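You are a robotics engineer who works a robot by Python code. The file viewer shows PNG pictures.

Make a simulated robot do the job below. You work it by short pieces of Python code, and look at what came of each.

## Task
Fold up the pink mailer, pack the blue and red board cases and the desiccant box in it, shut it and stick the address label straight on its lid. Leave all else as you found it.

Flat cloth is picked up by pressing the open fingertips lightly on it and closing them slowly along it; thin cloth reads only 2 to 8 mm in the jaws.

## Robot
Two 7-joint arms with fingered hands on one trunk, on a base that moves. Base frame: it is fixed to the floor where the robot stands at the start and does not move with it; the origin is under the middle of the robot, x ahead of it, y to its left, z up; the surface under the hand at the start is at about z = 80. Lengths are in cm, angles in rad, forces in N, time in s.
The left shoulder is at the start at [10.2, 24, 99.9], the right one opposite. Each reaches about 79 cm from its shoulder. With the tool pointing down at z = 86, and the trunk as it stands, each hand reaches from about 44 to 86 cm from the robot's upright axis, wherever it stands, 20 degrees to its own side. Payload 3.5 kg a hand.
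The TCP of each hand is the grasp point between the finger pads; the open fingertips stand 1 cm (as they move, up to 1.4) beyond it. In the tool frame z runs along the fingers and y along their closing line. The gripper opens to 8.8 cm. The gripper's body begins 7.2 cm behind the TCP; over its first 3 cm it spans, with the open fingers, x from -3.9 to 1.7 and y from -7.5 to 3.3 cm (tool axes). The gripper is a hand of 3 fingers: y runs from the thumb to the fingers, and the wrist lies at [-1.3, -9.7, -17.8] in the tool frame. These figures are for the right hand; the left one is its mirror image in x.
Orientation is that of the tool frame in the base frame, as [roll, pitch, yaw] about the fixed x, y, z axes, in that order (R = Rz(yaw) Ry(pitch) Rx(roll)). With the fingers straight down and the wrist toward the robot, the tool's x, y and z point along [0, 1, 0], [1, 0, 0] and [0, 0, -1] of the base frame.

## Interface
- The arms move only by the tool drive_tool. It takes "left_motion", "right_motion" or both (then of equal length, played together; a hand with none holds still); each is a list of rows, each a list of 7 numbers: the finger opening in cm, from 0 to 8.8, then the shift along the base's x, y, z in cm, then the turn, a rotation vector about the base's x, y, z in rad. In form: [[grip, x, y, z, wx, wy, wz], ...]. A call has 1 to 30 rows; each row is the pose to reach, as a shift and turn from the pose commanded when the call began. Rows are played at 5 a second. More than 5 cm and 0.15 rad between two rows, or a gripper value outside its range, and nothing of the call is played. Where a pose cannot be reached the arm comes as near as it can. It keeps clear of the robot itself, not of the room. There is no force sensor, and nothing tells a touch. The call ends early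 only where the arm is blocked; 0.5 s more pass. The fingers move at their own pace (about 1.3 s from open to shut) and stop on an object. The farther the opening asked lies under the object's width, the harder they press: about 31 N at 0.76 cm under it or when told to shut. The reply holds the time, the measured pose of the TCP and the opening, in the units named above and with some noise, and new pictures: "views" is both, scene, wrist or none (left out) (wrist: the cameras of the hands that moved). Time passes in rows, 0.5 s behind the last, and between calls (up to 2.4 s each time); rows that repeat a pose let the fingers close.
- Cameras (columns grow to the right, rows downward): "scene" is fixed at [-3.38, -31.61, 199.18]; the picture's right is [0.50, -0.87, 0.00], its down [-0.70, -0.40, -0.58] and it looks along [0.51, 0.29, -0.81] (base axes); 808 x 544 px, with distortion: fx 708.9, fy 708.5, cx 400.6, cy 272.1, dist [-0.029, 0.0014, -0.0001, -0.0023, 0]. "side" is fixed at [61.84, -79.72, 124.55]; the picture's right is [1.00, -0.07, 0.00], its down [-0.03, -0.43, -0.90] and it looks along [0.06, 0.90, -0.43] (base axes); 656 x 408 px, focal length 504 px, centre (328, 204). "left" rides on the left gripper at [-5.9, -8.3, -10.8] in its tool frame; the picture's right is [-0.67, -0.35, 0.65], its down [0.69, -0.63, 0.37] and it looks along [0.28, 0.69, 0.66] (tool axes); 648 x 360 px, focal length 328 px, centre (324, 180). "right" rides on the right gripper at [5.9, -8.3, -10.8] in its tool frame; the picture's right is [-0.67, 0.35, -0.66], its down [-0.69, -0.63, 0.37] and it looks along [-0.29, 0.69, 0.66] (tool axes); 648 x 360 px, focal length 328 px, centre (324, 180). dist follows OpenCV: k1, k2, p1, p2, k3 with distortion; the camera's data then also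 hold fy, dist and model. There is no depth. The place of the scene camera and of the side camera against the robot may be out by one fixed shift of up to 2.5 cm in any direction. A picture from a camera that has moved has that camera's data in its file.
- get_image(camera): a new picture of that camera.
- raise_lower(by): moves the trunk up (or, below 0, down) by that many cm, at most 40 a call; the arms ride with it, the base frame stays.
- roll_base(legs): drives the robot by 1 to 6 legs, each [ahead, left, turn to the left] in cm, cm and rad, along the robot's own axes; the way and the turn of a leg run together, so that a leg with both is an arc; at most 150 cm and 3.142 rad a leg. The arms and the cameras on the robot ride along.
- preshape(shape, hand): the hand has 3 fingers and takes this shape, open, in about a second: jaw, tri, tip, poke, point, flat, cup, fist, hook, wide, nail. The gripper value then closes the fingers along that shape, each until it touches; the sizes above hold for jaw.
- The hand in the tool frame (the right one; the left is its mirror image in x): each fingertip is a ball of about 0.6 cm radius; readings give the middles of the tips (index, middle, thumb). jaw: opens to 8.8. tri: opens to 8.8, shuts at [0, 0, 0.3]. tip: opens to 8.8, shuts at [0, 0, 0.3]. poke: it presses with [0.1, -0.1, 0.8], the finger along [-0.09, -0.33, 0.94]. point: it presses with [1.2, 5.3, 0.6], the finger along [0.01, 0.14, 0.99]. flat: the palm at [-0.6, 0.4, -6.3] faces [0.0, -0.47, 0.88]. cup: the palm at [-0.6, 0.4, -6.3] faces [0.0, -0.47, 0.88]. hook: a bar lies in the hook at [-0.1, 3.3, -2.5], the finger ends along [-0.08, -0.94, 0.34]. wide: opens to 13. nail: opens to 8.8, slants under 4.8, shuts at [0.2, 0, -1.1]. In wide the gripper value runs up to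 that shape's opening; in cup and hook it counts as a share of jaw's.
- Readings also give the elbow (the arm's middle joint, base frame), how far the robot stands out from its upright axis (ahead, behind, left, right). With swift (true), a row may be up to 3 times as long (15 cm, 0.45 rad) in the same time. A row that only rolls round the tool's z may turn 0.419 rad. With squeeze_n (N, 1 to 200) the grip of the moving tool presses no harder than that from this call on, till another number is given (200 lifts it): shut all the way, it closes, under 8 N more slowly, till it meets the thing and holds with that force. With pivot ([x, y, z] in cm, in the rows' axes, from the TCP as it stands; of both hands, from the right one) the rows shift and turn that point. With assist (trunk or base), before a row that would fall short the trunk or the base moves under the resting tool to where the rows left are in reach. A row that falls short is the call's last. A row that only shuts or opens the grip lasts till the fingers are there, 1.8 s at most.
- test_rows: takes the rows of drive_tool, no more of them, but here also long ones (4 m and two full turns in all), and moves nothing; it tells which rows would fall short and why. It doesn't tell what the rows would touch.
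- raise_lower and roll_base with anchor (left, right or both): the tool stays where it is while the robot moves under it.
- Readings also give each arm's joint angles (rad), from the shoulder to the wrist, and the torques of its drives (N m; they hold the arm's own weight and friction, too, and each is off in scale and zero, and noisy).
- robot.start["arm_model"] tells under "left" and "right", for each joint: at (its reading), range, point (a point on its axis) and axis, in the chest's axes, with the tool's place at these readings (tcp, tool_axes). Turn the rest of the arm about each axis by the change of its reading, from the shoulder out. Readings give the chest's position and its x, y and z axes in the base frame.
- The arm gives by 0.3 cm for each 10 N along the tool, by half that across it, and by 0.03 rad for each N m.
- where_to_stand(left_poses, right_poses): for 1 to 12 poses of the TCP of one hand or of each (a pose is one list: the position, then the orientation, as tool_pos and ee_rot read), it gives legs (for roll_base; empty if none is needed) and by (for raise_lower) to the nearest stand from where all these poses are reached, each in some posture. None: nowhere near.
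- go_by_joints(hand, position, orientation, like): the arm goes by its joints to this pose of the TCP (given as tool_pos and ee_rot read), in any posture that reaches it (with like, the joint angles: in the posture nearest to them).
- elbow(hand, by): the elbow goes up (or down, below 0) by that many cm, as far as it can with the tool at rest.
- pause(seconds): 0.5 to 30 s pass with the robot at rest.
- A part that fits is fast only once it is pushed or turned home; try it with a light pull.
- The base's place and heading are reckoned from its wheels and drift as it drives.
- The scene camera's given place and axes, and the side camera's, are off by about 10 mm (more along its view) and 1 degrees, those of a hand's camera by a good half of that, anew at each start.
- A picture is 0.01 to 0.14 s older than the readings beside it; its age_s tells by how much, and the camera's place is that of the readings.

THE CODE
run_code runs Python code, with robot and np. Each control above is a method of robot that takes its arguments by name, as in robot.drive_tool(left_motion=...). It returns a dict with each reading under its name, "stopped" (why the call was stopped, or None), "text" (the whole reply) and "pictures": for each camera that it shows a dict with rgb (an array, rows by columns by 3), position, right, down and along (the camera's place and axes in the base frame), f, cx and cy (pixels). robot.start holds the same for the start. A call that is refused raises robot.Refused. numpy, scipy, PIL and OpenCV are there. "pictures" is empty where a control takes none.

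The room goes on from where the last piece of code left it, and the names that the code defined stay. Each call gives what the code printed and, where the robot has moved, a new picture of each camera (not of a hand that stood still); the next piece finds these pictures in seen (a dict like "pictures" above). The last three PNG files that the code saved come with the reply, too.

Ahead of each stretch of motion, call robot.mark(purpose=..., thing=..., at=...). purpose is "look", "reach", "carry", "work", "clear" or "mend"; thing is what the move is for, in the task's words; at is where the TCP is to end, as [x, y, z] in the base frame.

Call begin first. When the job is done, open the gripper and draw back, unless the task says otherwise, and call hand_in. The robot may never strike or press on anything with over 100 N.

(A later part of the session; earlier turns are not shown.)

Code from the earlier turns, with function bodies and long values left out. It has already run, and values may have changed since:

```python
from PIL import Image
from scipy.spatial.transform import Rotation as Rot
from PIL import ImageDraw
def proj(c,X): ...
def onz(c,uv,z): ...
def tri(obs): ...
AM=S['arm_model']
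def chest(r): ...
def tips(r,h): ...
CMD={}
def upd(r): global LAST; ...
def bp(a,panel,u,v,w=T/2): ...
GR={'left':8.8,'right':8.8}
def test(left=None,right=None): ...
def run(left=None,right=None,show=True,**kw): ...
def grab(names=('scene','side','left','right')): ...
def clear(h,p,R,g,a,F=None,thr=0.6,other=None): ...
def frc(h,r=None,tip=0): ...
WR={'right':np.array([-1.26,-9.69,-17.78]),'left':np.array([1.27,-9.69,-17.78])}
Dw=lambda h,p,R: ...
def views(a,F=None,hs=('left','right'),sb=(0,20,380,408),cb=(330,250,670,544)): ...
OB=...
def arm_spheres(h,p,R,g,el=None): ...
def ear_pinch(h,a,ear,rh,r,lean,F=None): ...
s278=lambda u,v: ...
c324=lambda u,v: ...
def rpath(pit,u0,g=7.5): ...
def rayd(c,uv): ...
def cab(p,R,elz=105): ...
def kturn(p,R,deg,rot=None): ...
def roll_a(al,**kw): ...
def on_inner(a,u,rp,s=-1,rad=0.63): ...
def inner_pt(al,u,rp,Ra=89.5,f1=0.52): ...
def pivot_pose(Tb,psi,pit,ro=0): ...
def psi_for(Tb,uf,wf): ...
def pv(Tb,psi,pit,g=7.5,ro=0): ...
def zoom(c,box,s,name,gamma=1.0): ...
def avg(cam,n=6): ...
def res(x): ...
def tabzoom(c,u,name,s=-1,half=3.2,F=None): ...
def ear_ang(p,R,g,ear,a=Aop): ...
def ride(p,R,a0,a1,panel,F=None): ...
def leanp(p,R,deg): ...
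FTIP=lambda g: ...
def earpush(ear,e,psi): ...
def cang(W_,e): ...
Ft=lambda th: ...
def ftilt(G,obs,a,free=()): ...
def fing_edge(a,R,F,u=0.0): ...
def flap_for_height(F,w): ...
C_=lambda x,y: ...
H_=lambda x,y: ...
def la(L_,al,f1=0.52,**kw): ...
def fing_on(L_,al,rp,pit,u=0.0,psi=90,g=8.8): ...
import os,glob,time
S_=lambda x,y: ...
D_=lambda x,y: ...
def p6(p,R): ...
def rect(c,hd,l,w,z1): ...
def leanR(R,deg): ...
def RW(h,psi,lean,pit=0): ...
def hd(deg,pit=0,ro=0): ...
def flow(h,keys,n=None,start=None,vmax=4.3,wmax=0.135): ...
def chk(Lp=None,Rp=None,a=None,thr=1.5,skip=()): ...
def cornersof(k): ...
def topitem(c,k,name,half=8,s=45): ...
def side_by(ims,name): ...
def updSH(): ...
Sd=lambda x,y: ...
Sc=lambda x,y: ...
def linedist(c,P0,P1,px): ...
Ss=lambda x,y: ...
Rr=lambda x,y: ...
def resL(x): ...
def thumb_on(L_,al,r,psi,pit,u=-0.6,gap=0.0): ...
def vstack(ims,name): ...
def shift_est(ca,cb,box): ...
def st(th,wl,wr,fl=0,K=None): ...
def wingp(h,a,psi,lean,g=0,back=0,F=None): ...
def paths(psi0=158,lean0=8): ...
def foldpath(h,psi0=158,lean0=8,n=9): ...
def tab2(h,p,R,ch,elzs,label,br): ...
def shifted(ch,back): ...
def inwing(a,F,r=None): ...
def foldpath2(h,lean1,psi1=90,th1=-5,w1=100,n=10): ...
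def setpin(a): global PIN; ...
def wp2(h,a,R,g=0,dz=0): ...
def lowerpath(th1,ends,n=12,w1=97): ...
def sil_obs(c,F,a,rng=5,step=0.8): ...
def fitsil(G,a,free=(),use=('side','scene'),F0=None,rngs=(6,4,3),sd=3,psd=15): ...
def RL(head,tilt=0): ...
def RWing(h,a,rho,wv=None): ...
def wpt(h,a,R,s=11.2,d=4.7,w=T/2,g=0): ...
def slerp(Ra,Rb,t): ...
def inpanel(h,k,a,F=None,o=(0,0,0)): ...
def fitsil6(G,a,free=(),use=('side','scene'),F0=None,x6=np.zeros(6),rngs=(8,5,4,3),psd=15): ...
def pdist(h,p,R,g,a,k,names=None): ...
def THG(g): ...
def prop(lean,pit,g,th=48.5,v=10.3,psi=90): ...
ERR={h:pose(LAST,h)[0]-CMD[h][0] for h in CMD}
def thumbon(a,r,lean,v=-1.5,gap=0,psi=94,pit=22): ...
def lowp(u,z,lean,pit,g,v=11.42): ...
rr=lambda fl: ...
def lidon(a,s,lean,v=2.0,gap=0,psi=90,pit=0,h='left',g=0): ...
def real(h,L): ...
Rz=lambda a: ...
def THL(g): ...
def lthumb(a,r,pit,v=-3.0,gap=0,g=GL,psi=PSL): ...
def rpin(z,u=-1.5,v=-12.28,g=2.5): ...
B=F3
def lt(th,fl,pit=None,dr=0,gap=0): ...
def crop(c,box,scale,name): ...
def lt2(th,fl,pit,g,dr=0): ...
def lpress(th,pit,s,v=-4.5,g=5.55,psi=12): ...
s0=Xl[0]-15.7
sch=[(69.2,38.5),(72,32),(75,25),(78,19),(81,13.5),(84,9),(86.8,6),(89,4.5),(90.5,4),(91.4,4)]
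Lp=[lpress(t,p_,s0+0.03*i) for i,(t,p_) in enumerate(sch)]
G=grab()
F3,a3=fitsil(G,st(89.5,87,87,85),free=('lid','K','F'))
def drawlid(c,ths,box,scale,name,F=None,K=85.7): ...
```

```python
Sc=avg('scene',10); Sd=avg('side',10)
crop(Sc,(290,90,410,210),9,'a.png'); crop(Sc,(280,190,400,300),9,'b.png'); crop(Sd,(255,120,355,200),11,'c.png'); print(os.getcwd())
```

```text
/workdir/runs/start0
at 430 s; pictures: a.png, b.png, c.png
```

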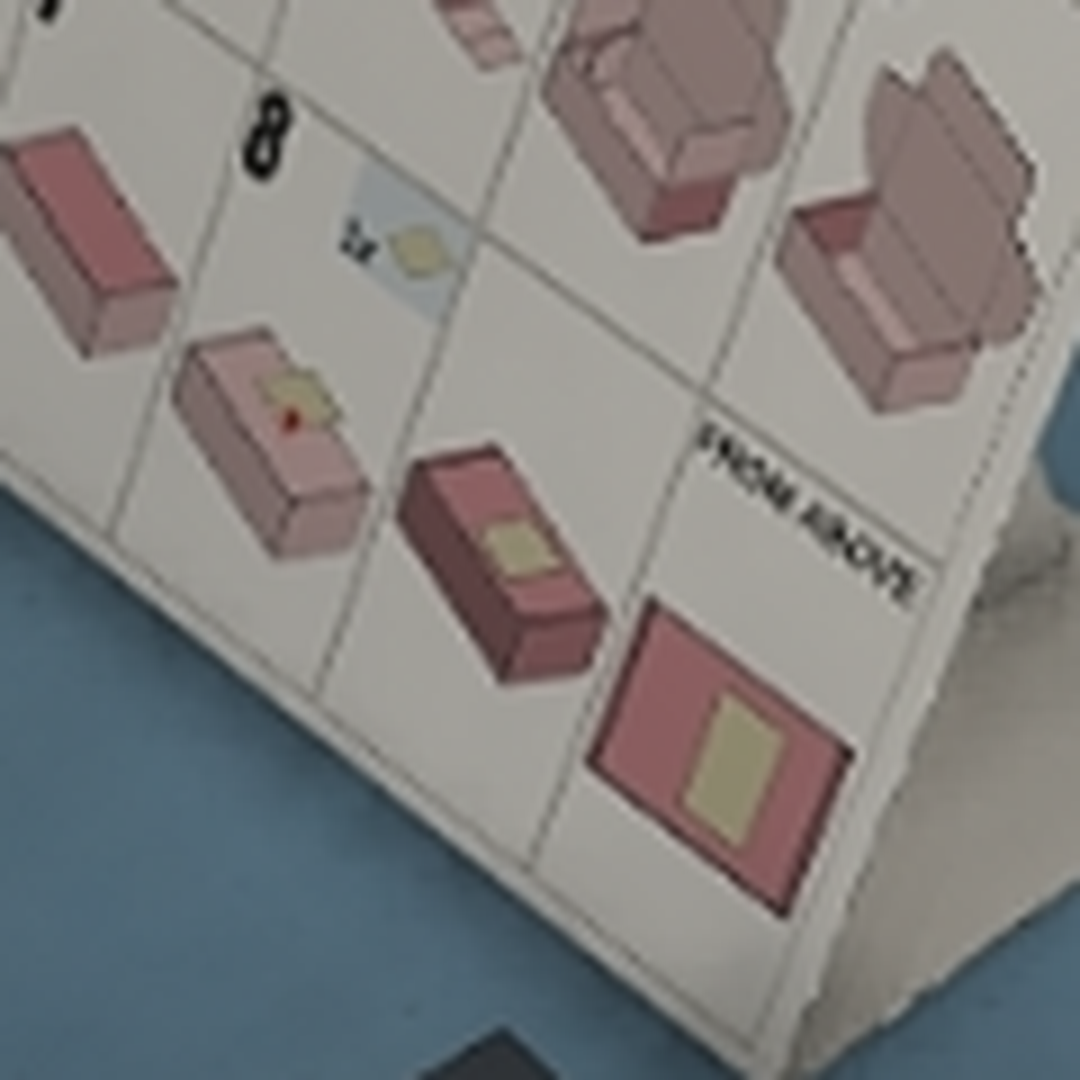

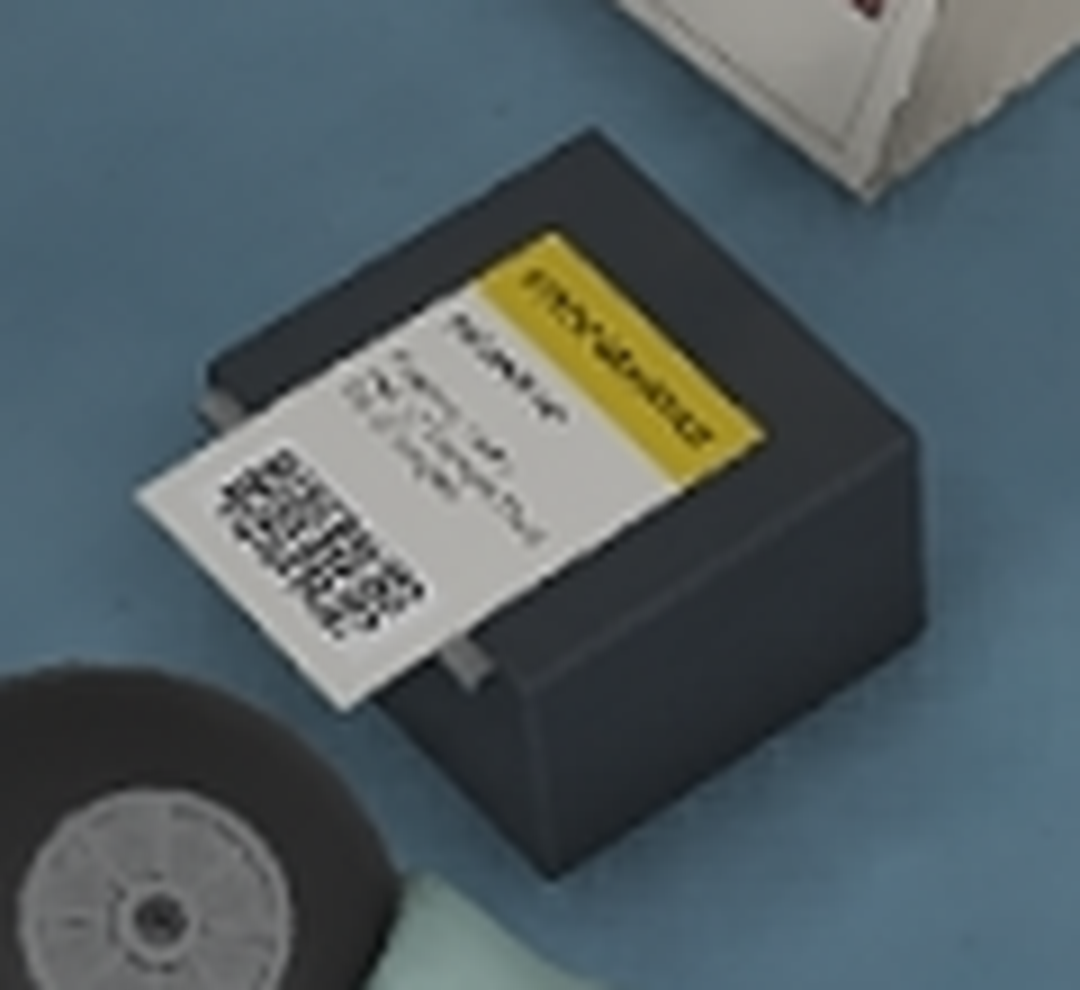

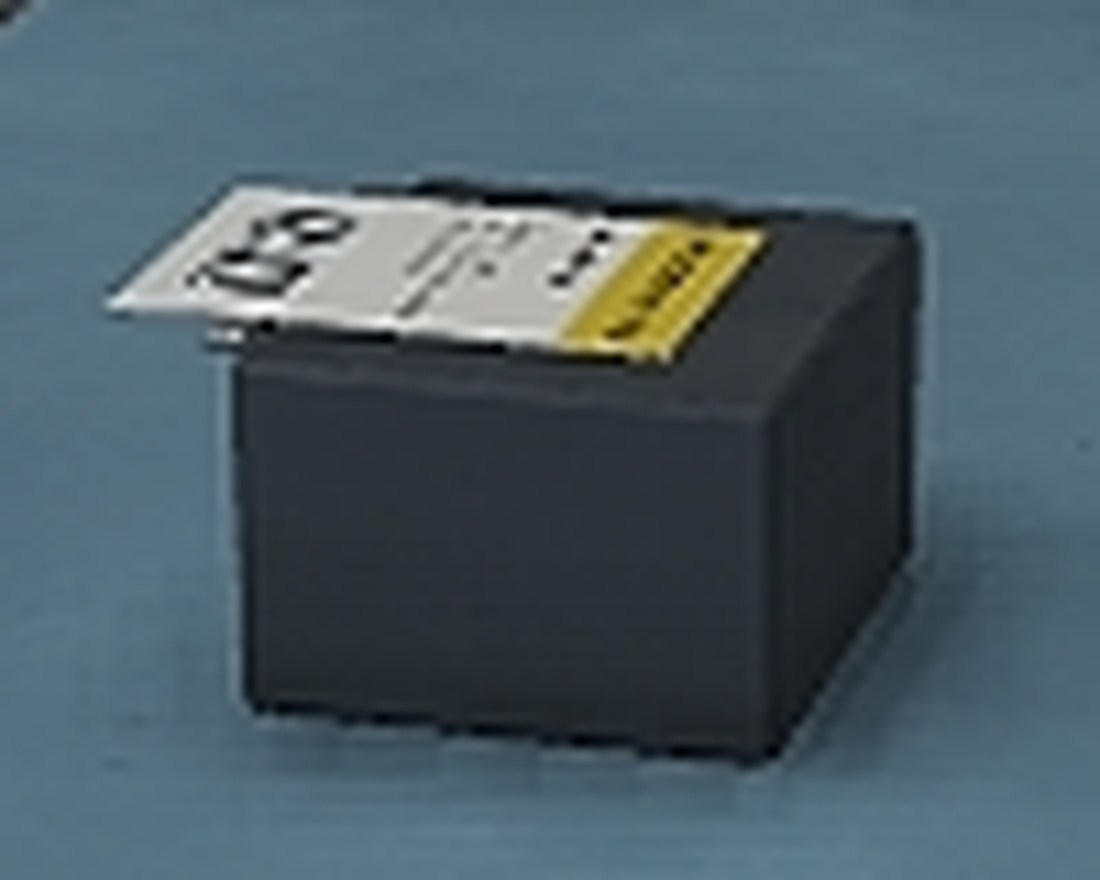

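```python
def px(box,scale,pts): return [(box[0]+x/scale-0.5,box[1]+y/scale-0.5) for x,y in pts]
uc=px((280,190),9,[(133,495),(343,715),(768,434),(553,230)]); us=px((255,120),11,[(238,184),(103,306),(668,362),(768,231)])
LC=[]
for a_,b_ in zip(uc,us):
    X=tri([(Sc,a_),(Sd,b_)]); print(X, onz(Sc,a_,87.4))
ch=chest(LAST)
nm=np.array([57.77,25.85,87.4]); ax=np.array([np.cos(np.radians(-18.7)),np.sin(np.radians(-18.7)),0])
for dl in (0,10,20,30):
    R=RL(-18.7+dl,0); p=nm+ax*1.2-R[:,2]*0.3
    tab2('left',p,R,ch,(100,104,108,112,116),'lab d%d Dw%.0f'%(dl,Dw('left',p,R)),-1)
    Rt=B.R@Rot.from_euler('y',16,degrees=True).as_matrix()@B.R.T@RL(np.degrees(B.yaw)+dl,0); p=B.w((-3.5,-1.8,10.6))
    tab2('left',p,Rt,ch,(104,108,112,116,120),'   lid Dw%.0f'%Dw('left',p,Rt),-1)
print(RL(0,15).round(2), np.degrees(B.yaw), B.o)
```

```text
(array([58.92, 29.56, 87.56]), [array([0., 0.]), array([ 0., -0.])]) [59.02 29.66 87.4 ]
(array([56.37, 22.27, 87.52]), [array([0. , 0.1]), array([ 0.1, -0.1])]) [56.47 22.34 87.4 ]
(array([67.28, 18.6 , 87.49]), [array([-0.1,  0.4]), array([ 0.3, -0.3])]) [67.44 18.68 87.4 ]
(array([69.72, 25.84, 87.61]), [array([-0. ,  0.2]), array([ 0.2, -0.2])]) [69.92 25.98 87.4 ]
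lab d0 Dw46 | 100 [1.18 -0.69 -2.95] | 104 [1.14 -0.52 -2.81] | 108 [1.02 -0.35 -2.59] | 112 [0.63 -0.21 -2.09] | 116 [-0.36 -0.19 -0.93]
   lid Dw45 | 104 [1.04 -1.78 -1.27] | 108 [1.12 -1.66 -1.18] | 112 [1.18 -1.53 -1.11] | 116 [1.23 -1.39 -1.04] | 120 [1.28 -1.22 -0.98]
lab d10 Dw45 | 100 [0.83 -0.76 -2.46] | 104 [0.74 -0.64 -2.23] | 108 [0.60 -0.54 -1.96] | 112 [0.38 -0.47 -1.59] | 116 [0.07 -0.45 -1.10]
   lid Dw48 | 104 [1.08 -1.96 -1.09] | 108 [1.19 -1.84 -1.00] | 112 [1.28 -1.70 -0.94] | 116 [1.36 -1.54 -0.89] | 120 [1.43 -1.35 -0.86]
lab d20 Dw44 | 100 [0.61 -0.92 -2.05] | 104 [0.57 -0.85 -1.83] | 108 [0.50 -0.78 -1.60] | 112 [0.41 -0.73 -1.34] | 116 [0.27 -0.70 -1.02]
   lid Dw50 | 104 [1.12 -2.12 -0.93] | 108 [1.27 -1.99 -0.85] | 112 [1.39 -1.84 -0.80] | 116 [1.50 -1.66 -0.77] | 120 [1.62 -1.44 -0.77]
lab d30 Dw44 | 100 [0.52 -1.12 -1.74] | 104 [0.53 -1.08 -1.54] | 108 [0.53 -1.03 -1.35] | 112 [0.50 -0.98 -1.14] | 116 [0.46 -0.93 -0.90]
   lid Dw53 | 104 [1.11 -2.24 -0.82] | 108 [1.34 -2.11 -0.73] | 112 [1.51 -1.94 -0.69] | 116 [1.67 -1.73 -0.70] | 120 [1.86 -1.47 -0.74]
[[ 0.   -0.26  0.97]
 [-1.    0.    0.  ]
 [ 0.   -0.97 -0.26]] -19.110434857233724 [ 48.41 -23.69  80.11]
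at 430 s; pictures: none, as the robot has not moved
```

```python
AS=st(91,87,87,84); 
DL=10
def Rlab(tilt,yaw=None):  # label frame: x long axis (to far end), z up; far end down by tilt
    return Rz(B.yaw if yaw is None else yaw)@Rot.from_euler('y',tilt,degrees=True).as_matrix()
RHL=RL(DL,0)     # tool in label frame
Rt=Rlab(16)@RHL; pt_=B.w((6.4,-1.8,7.85))+Rlab(16)@np.array([-11.45+1.2,0,0])-Rt[:,2]*0.3
print('left tcp',B.l(pt_),clear('left',pt_,Rt,0,AS,thr=2))
for psi in (45,55,65,75,88):
    for lean,pit in ((0,0),(6,6),(10,10)):
        R=RW('right',psi,lean,pit); p=B.w((5.0,-1.8,8.5))-R[:,2]*0.3
        N1,X1,r1=arm_spheres('right',p,R,0); N2,X2,r2=arm_spheres('left',pt_,Rt,0); D=np.linalg.norm(X1[:,None]-X2[None],axis=2)-r1[:,None]-r2[None]; i,j=np.unravel_index(D.argmin(),D.shape)
        print(psi,lean,pit,'Dw',Dw('right',p,R),'gap %.1f'%D.min(),N1[i],N2[j]); 
    tab2('right',p,R,chest(LAST),(99,105,111),'    ',1)
print(Dw('right',*CMD['right']))
```

```text
left tcp [-3.74 -1.85 10.76] ['F:mi2 0.72', 'lid:mi2 0.58', 'flap:mi2 0.62']
45 0 0 Dw 49.9 gap 2.3 cam flange
45 6 6 Dw 47.2 gap 0.6 cam flange
45 10 10 Dw 45.8 gap -0.6 cam thb
     | 99 [-2.80 1.01 3.08] | 105 [-2.71 0.82 -2.84] | 111 [-2.71 0.65 -2.46]
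55 0 0 Dw 51.0 gap 2.7 cam flange
55 6 6 Dw 48.3 gap 1.2 cam flange
55 10 10 Dw 46.9 gap 0.9 cam palm
     | 99 [-2.57 1.01 2.74] | 105 [-2.41 0.75 3.07] | 111 [-2.34 0.52 -2.87]
65 0 0 Dw 52.2 gap 3.8 cam flange
65 6 6 Dw 49.8 gap 2.5 cam flange
65 10 10 Dw 48.5 gap 2.5 cam flange
     | 99 [-2.40 1.08 2.38] | 105 [-2.11 0.77 2.64] | 111 [-1.86 0.49 2.84]
75 0 0 Dw 53.7 gap 5.2 cam flange
75 6 6 Dw 51.4 gap 4.3 cam flange
75 10 10 Dw 50.2 gap 4.4 cam flange
     | 99 [-2.33 1.24 2.03] | 105 [-1.89 0.88 2.24] | 111 [-1.48 0.59 2.29]
88 0 0 Dw 55.8 gap 6.7 ix1 thtip
88 6 6 Dw 53.8 gap 6.4 ix2 thtip
88 10 10 Dw 52.7 gap 6.0 ix2 thtip
     | 99 [-2.50 1.57 1.55] | 105 [-1.80 1.12 1.79] | 111 [-1.25 0.83 1.77]
52.0
at 430 s; pictures: none, as the robot has not moved
```

```python
RPN=RW('right',78,3,0)
pl,Rl,_=(*CMD['left'],0); pr,Rr=CMD['right']
kR=[(pr+B.R@[0,-0.2,2.2],Rr,2.5),(B.w((0.8,-12.5,12.8)),slerp(Rr,RPN,0.45),2.5),(B.w((4.3,-8.5,15)),RPN,0)]
Rp=flow('right',kR)
n=len(Rp); 
Lp=flow('left',[(pl+B.R@[0,0,1.5],Rl,5.55),(pl+B.R@[-1.5,2.0,6.5],Rl,5.55)],n=n)
Rp=[(p,R,2.5 if i<3 else 0) for i,(p,R,g) in enumerate(Rp)]
chk(real('left',Lp),Rp,AS,thr=2); print([cab(p,R,100) for p,R,g in Rp]); test(Lp,Rp);
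```

```text
0 L [-7.6 -4.   8.9] Dw44 ['F:thtip 1.65', 'lid:mitip 0.72']  R [ -1.4 -14.5   8.7] Dw51 ['R:ixtip 1.16', 'R1:ixtip 1.16', 'R2:ixtip 1.45']
1 L [-7.6 -4.  10. ] Dw43 ['lid:mitip 1.85']  R [ -0.8 -14.   10.9] Dw49 []
2 L [-7.7 -3.9 11.1] Dw43 []  R [  0.3 -13.   12.3] Dw48 []
3 L [-8.  -3.5 12.2] Dw42 []  R [  1.4 -11.9  13.4] Dw48 []
4 L [-8.3 -3.  13.2] Dw42 []  R [  2.5 -10.7  14.2] Dw49 []
5 L [-8.8 -2.4 14.2] Dw41 []  R [ 3.7 -9.3 14.9] Dw50 []
6 L [-9.1 -2.  14.7] Dw40 []  R [ 4.3 -8.5 15. ] Dw50 []
[8.7, 9.2, 10.6, 12.7, 15.9, 20.7, 24.5]
every row is in reach
left fingertips at the last pose, as now bent (base frame): [[41.9, -24.9, 94.6], [42.6, -23.5, 94.6], [36.3, -20.9, 94.1]]
right fingertips at the last pose, as now bent (base frame): [[49.9, -31.1, 95.0], [51.1, -31.8, 95.2], [48.4, -34.6, 95.1]]
at 430 s; pictures: scene, side
```

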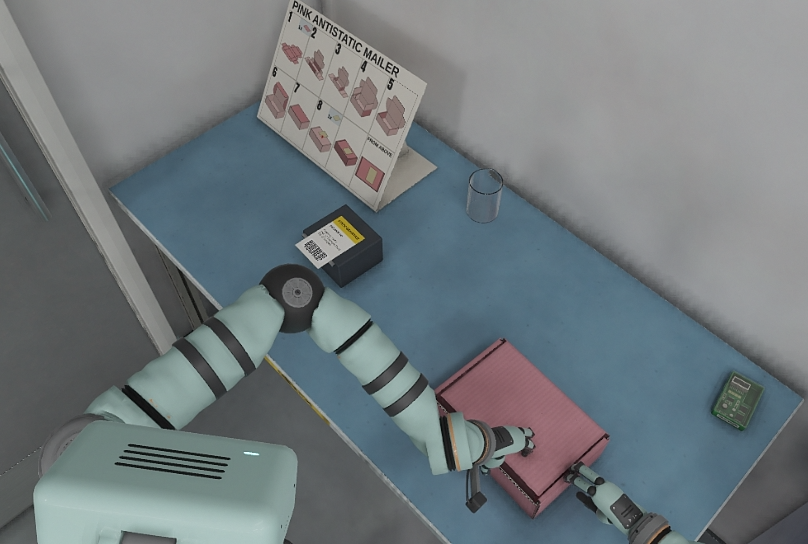

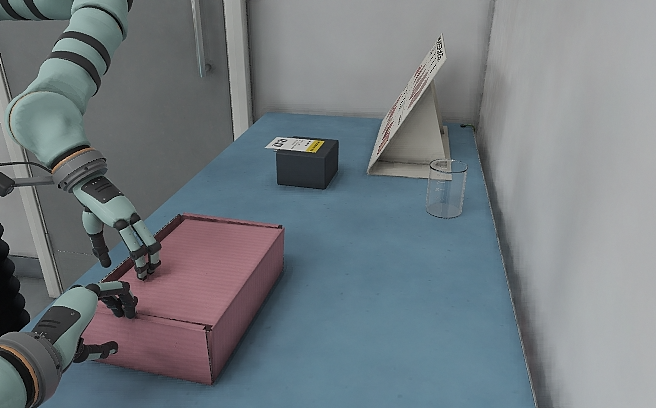

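```python
robot.mark(purpose='clear',thing='pink mailer',at=list(map(float,Lp[-1][0])))
r=run(Lp,Rp)
G=grab(); F3,a3=fitsil(G,st(91,87,87,84),free=('K','F'))
drawlid(G['side'],(86,90,92),(60,195,300,395),4.5,'a.png'); drawlid(G['scene'],(86,90,92),(420,325,620,525),5.5,'b.png'); drawlid(G['left'],(86,90,92),(200,0,648,360),2.4,'c.png');
```

```text
NOTE ["left joints allow a turn about the tool's z of: [0.698, -1.222]", "right joints allow a turn about the tool's z of: [0.524, -1.047]"]
t 431.5 stopped None
left jaw tcp [-9.04 -2.06 14.52] err(B) [-0.61 -0.02  0.17] rot [0.24 0.31 0.13] open 5.53
   tips [[-5.79, -3.29, 14.38], [-5.48, -1.74, 14.43], [-12.38, -1.38, 13.96]] tool [[-0.53, 3.42, 0.36], [1.05, 3.4, 0.31], [-0.02, -3.44, 0.34]]
   q [1.902, 0.529, -1.749, 1.843, 1.229, -1.19, 1.997] tau [13.39, 3.89, 6.19, -1.34, -0.14, -0.11, -0.01] elb [32.82, 9.56, 124.62]
right wide tcp [ 4.   -8.31 15.27] err(B) [-0.3   0.19  0.27] rot [ 0.05 -0.23 -0.01] open 0.0
   tips [[3.53, -7.99, 14.97], [4.95, -8.42, 15.02], [4.04, -8.62, 14.98]] tool [[0.54, 0.21, 0.27], [-0.94, 0.09, 0.3], [-0.09, -0.3, 0.29]]
   q [1.283, 0.906, -1.009, 1.354, -1.754, 1.199, 2.194] tau [13.48, 5.84, 6.35, 0.34, 0.27, -0.21, -0.05] elb [17.85, -53.2, 112.7]
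n 321 rms 0.67 vs B [ 0.01 -0.03  0.  ] 0.02 {'K': 85.9, 'F': 86.0} theta 90.9
at 432 s; pictures: scene, right, left, side, a.png, b.png, c.png
```

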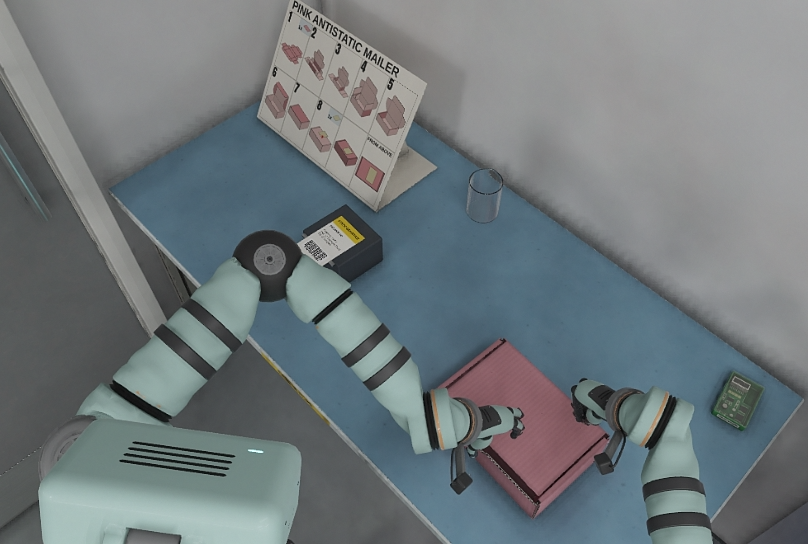

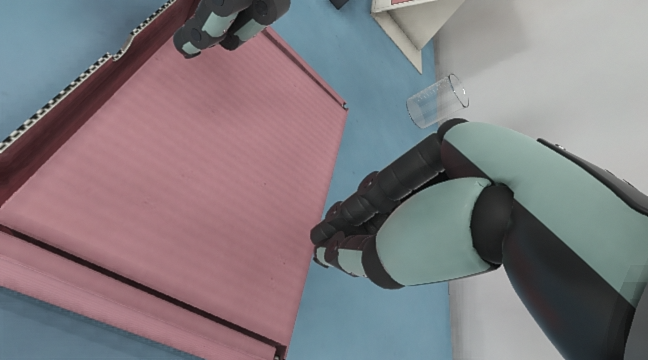

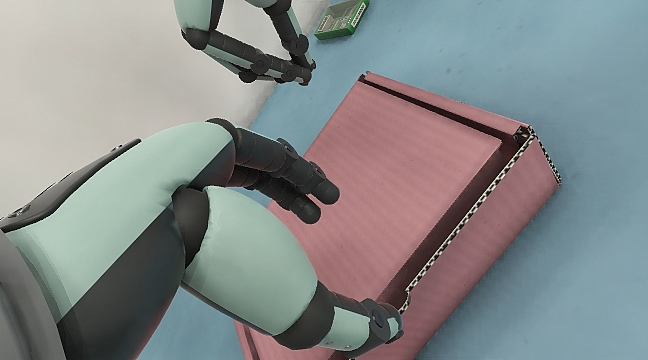

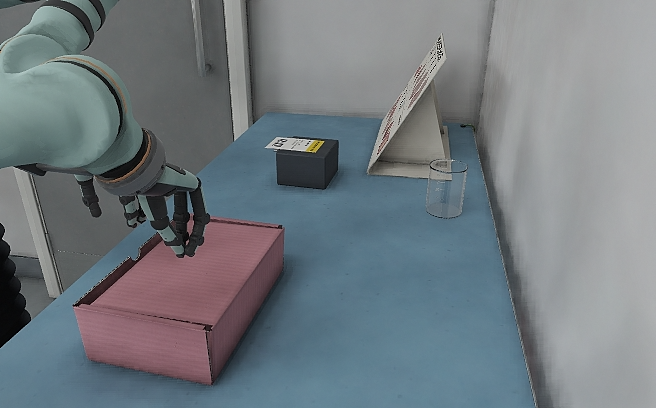

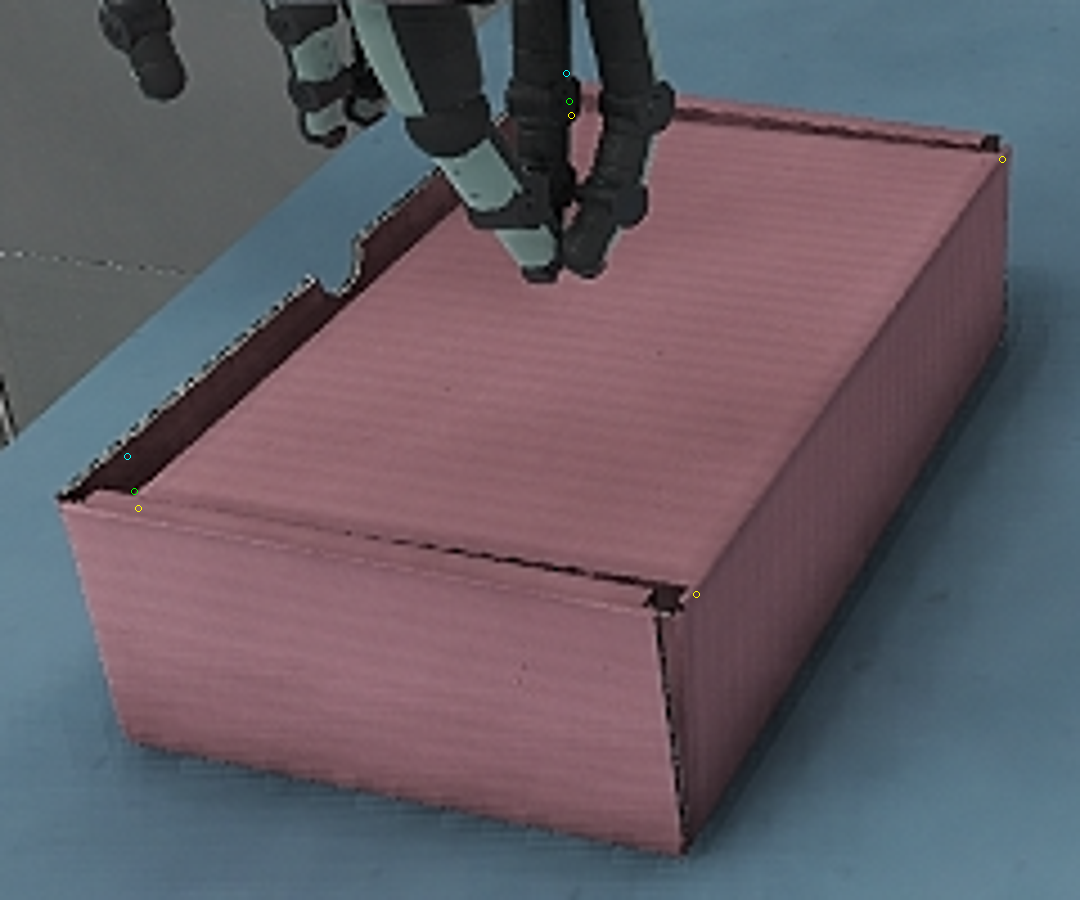

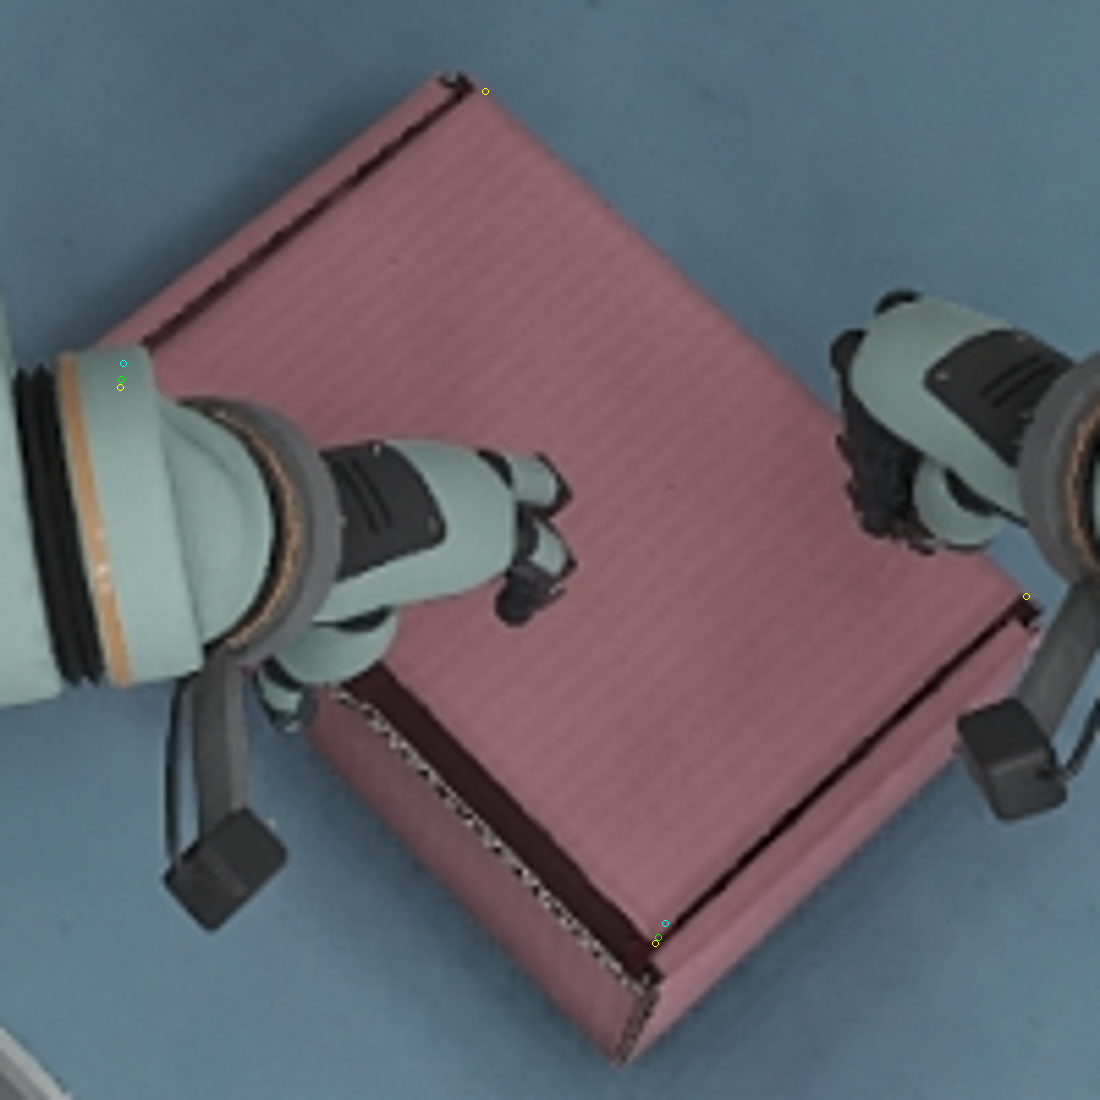

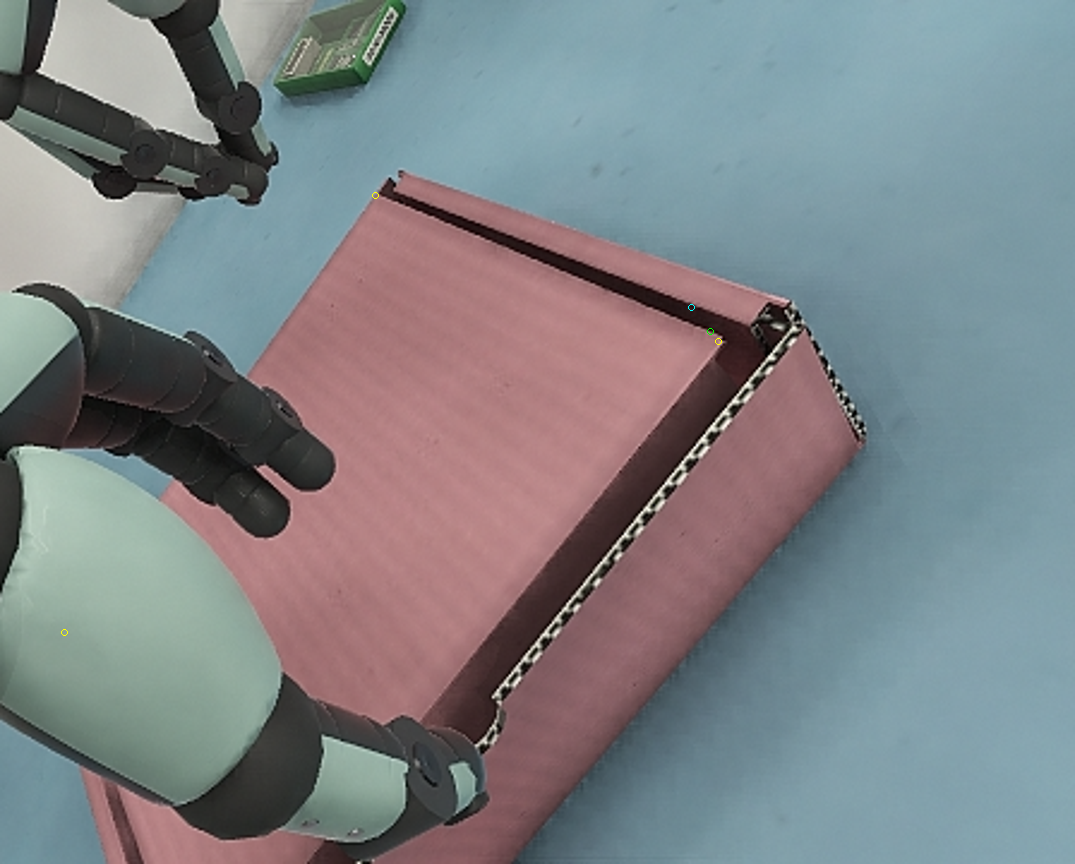

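```python
LY=np.radians(-18.8); LN=np.array([57.69,25.94,87.52]); LAX=Rz(LY)[:,0]
RG=Rlab(0,LY)@RHL
pG=LN+LAX*1.25-RG[:,2]*0.3
FAX=np.array([0,0.6,0.8])
def rollpath(h,p1,R1,g1,n,roll_sign,wmid=None,gk=None,e_ax=None):
    p0,R0=CMD[h]; w0=p0+R0@WR[h]; w1=p1+R1@WR[h]; a0=R0@FAX; a1=R1@FAX
    sw=np.cross(a0,a1); ang=np.arctan2(np.linalg.norm(sw),a0@a1); sw=sw/np.linalg.norm(sw)*ang
    rv=Rot.from_matrix((Rot.from_rotvec(sw).as_matrix()@R0).T@R1).as_rotvec(); ro=rv@FAX
    if ro*roll_sign<0: ro+=roll_sign*2*np.pi
    wt=np.ones(n); wt[0]=0.6; wt[-1]=0.5; ts=np.cumsum(wt)/wt.sum(); out=[]
    for t in ts:
        w=(1-t)**2*w0+2*t*(1-t)*(wmid if wmid is not None else (w0+w1)/2)+t*t*w1
        R=Rot.from_rotvec(sw*t).as_matrix()@R0@Rot.from_rotvec(FAX*ro*t).as_matrix()
        out.append((w-R@WR[h],R,g1 if t>0.4 else GR[h]))
    print('swing',np.degrees(ang).round(),'roll',np.degrees(ro).round(),'w0',w0.round(),'w1',w1.round())
    return out
pPre=pG-RG[:,2]*5.5
for sg_ in (1,-1):
    Lp=rollpath('left',pPre-ERR['left'],RG,3.2,24,sg_,wmid=np.array([36,18,112.]))
    for i in range(0,24,3):
        p,R,g=Lp[i]; t=i/23; e=124.6-14*t
        tab2('left',p,R,chest(LAST),(e-4,e),'%d %s Dw%.0f'%(i,p.round(),Dw('left',p,R)),-1)
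```

```text
swing 20.0 roll 165.0 w0 [ 31. -16. 112.] w1 [36. 28. 97.]
0 [ 40. -21.  94.] Dw40 | 120 [1.20 -1.30 1.82] | 124 [1.19 -1.15 1.90]
3 [ 43. -11.  94.] Dw36 | 118 [1.12 -1.34 1.36] | 122 [1.09 -1.21 1.45]
6 [45. -2. 94.] Dw33 | 116 [1.04 -1.30 0.84] | 120 [0.99 -1.18 0.94]
9 [47.  6. 94.] Dw32 | 115 [0.96 -1.20 0.28] | 119 [0.90 -1.09 0.40]
12 [49. 12. 93.] Dw33 | 113 [0.89 -1.07 -0.28] | 117 [0.81 -0.97 -0.14]
15 [51. 18. 92.] Dw35 | 111 [0.82 -0.94 -0.81] | 115 [0.73 -0.85 -0.65]
18 [53. 22. 91.] Dw37 | 109 [0.74 -0.81 -1.31] | 113 [0.62 -0.72 -1.10]
21 [53. 25. 89.] Dw40 | 107 [0.63 -0.68 -1.75] | 111 [0.46 -0.60 -1.47]
swing 20.0 roll -195.0 w0 [ 31. -16. 112.] w1 [36. 28. 97.]
0 [ 40. -21.  95.] Dw40 | 120 [1.20 -1.31 1.99] | 124 [1.19 -1.15 2.06]
3 [ 42. -14.  95.] Dw36 | 118 [1.12 -1.35 2.34] | 122 [1.09 -1.22 2.43]
6 [44. -7. 95.] Dw33 | 116 [1.04 -1.30 2.64] | 120 [0.99 -1.19 2.73]
9 [47. -0. 95.] Dw32 | 115 [0.96 -1.20 2.89] | 119 [0.90 -1.10 3.01]
12 [49.  6. 95.] Dw33 | 113 [0.89 -1.08 -3.13] | 117 [0.81 -0.98 -2.99]
15 [51. 13. 94.] Dw35 | 111 [0.82 -0.94 -2.85] | 115 [0.73 -0.85 -2.69]
18 [53. 19. 92.] Dw37 | 109 [0.74 -0.81 -2.53] | 113 [0.62 -0.72 -2.32]
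21 [54. 24. 89.] Dw40 | 107 [0.63 -0.68 -2.16] | 111 [0.46 -0.61 -1.88]
at 432 s; pictures: none, as the robot has not moved
```

```python
Lp=rollpath('left',pPre-ERR['left'],RG,3.2,22,1,wmid=np.array([33,23,110.]))
chk(real('left',Lp),None,AS,thr=2.5); test(Lp,None);
```

```text
swing 20.0 roll 165.0 w0 [ 31. -16. 112.] w1 [36. 28. 97.]
0 L [-9.6  0.5 14.6] Dw39 [] 
1 L [-10.4   4.6  14.4] Dw37 [] 
2 L [-11.1   8.5  14.2] Dw35 [] 
3 L [-11.7  12.3  14. ] Dw33 [] 
4 L [-12.2  16.   13.8] Dw32 [] 
5 L [-12.6  19.5  13.6] Dw31 [] 
6 L [-13.   22.8  13.5] Dw30 [] 
7 L [-13.3  25.9  13.3] Dw30 [] 
8 L [-13.5  28.9  13.1] Dw30 [] 
9 L [-13.7  31.6  12.9] Dw30 [] 
10 L [-13.7  34.2  12.6] Dw31 [] 
11 L [-13.8  36.5  12.4] Dw31 [] 
12 L [-13.8  38.7  12.1] Dw32 [] 
13 L [-13.7  40.6  11.8] Dw33 [] 
14 L [-13.6  42.4  11.4] Dw34 [] 
15 L [-13.4  43.9  11. ] Dw35 [] 
16 L [-13.2  45.3  10.5] Dw36 [] 
17 L [-13.   46.4  10. ] Dw37 [] 
18 L [-12.7  47.4   9.3] Dw38 [] 
19 L [-12.4  48.1   8.6] Dw39 [] 
20 L [-12.1  48.7   7.8] Dw40 [] 
21 L [-11.9  48.9   7.4] Dw40 [] 
every row is in reach
left fingertips at the last pose, as now bent (base frame): [[53.6, 26.8, 84.0], [53.4, 25.3, 84.0], [53.5, 26.3, 90.9]]
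at 432 s; pictures: scene, side
```

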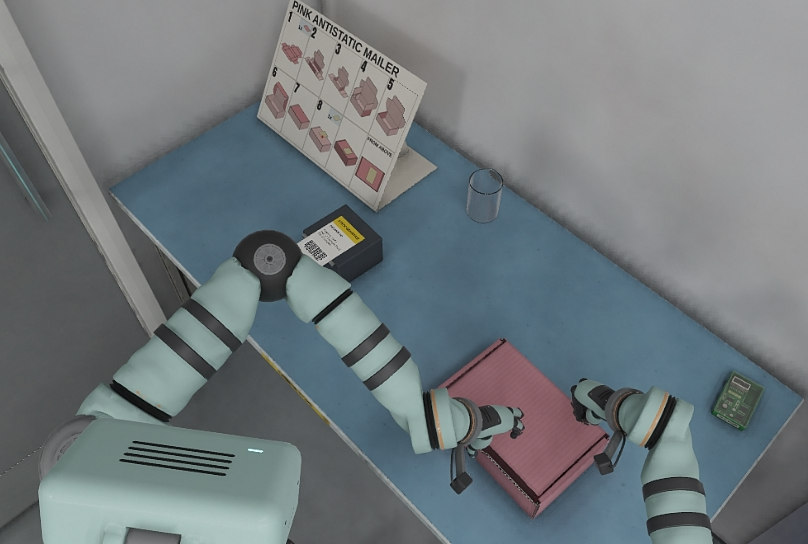

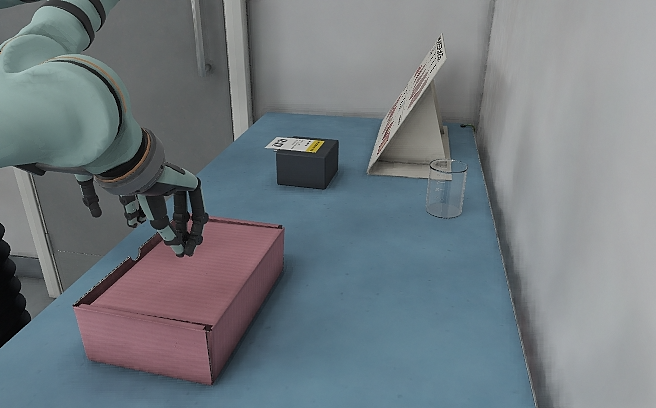

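```python
robot.mark(purpose='reach',thing='address label',at=list(map(float,pG)))
r=run(Lp,None)
G=grab(); Sc=avg('scene',6); Sd=avg('side',6); Hl=avg('left',3)
LCn=np.array([[58.95,29.58,87.52],[56.42,22.3,87.52],[67.35,18.63,87.52],[69.8,25.9,87.52]])
def dots(c,X,box,scale,name,col='lime',rad=4):
    im=Image.fromarray(np.asarray(c['rgb']).astype(np.uint8)).crop(box); im=im.resize((int(im.width*scale),int(im.height*scale)),Image.BICUBIC); d=ImageDraw.Draw(im)
    for q in (proj(c,np.array(X))+0.5-np.array(box[:2]))*scale: d.ellipse([q[0]-rad,q[1]-rad,q[0]+rad,q[1]+rad],outline=col)
    if name: im.save(name)
    return im
XX=np.r_[LCn,tips(LAST,'left')]
dots(Hl,XX,(0,0,648,360),2,'a.png'); dots(Sd,XX,(200,100,360,200),7,'b.png'); dots(Sc,XX,(240,190,400,320),7,'c.png'); print(tips(LAST,'left').round(2))
```

```text
NOTE ["left joints allow a turn about the tool's z of: [4.014, -0.349]"]
t 437.6 stopped None
left jaw tcp [-11.79  49.     7.3 ] err(B) [-0.51  0.12  0.22] rot [ 0.14 -0.14 -0.09] open 3.29
   tips [[-11.6, 49.6, 5.12], [-11.37, 48.24, 5.26], [-11.7, 49.04, 9.57]] tool [[-0.55, 2.18, 0.28], [0.83, 2.04, 0.27], [-0.03, -2.27, 0.1]]
   q [1.496, 1.489, -2.211, 1.861, -0.244, -0.635, -0.585] tau [8.84, 5.05, 4.39, -0.21, -0.05, -0.39, -0.05] elb [21.64, 37.59, 120.85]
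right wide tcp [ 3.8  -8.3  15.26] err(B) [-0.5   0.2   0.26] rot [ 0.05 -0.23 -0.01] open 0.0
   tips [[3.19, -7.94, 14.91], [4.78, -8.35, 15.04], [3.92, -8.3, 15.08]] tool [[0.69, 0.22, 0.32], [-0.95, 0.15, 0.28], [-0.11, 0.02, 0.19]]
   q [1.288, 0.913, -1.005, 1.367, -1.754, 1.203, 2.199] tau [13.21, 5.78, 6.62, 0.01, 0.21, -0.22, 0.0] elb [17.94, -53.26, 112.46]
[[53.68 26.97 85.23]
 [53.45 25.61 85.37]
 [53.41 26.48 89.68]]
at 439 s; pictures: scene, left, side, a.png, b.png, c.png
```

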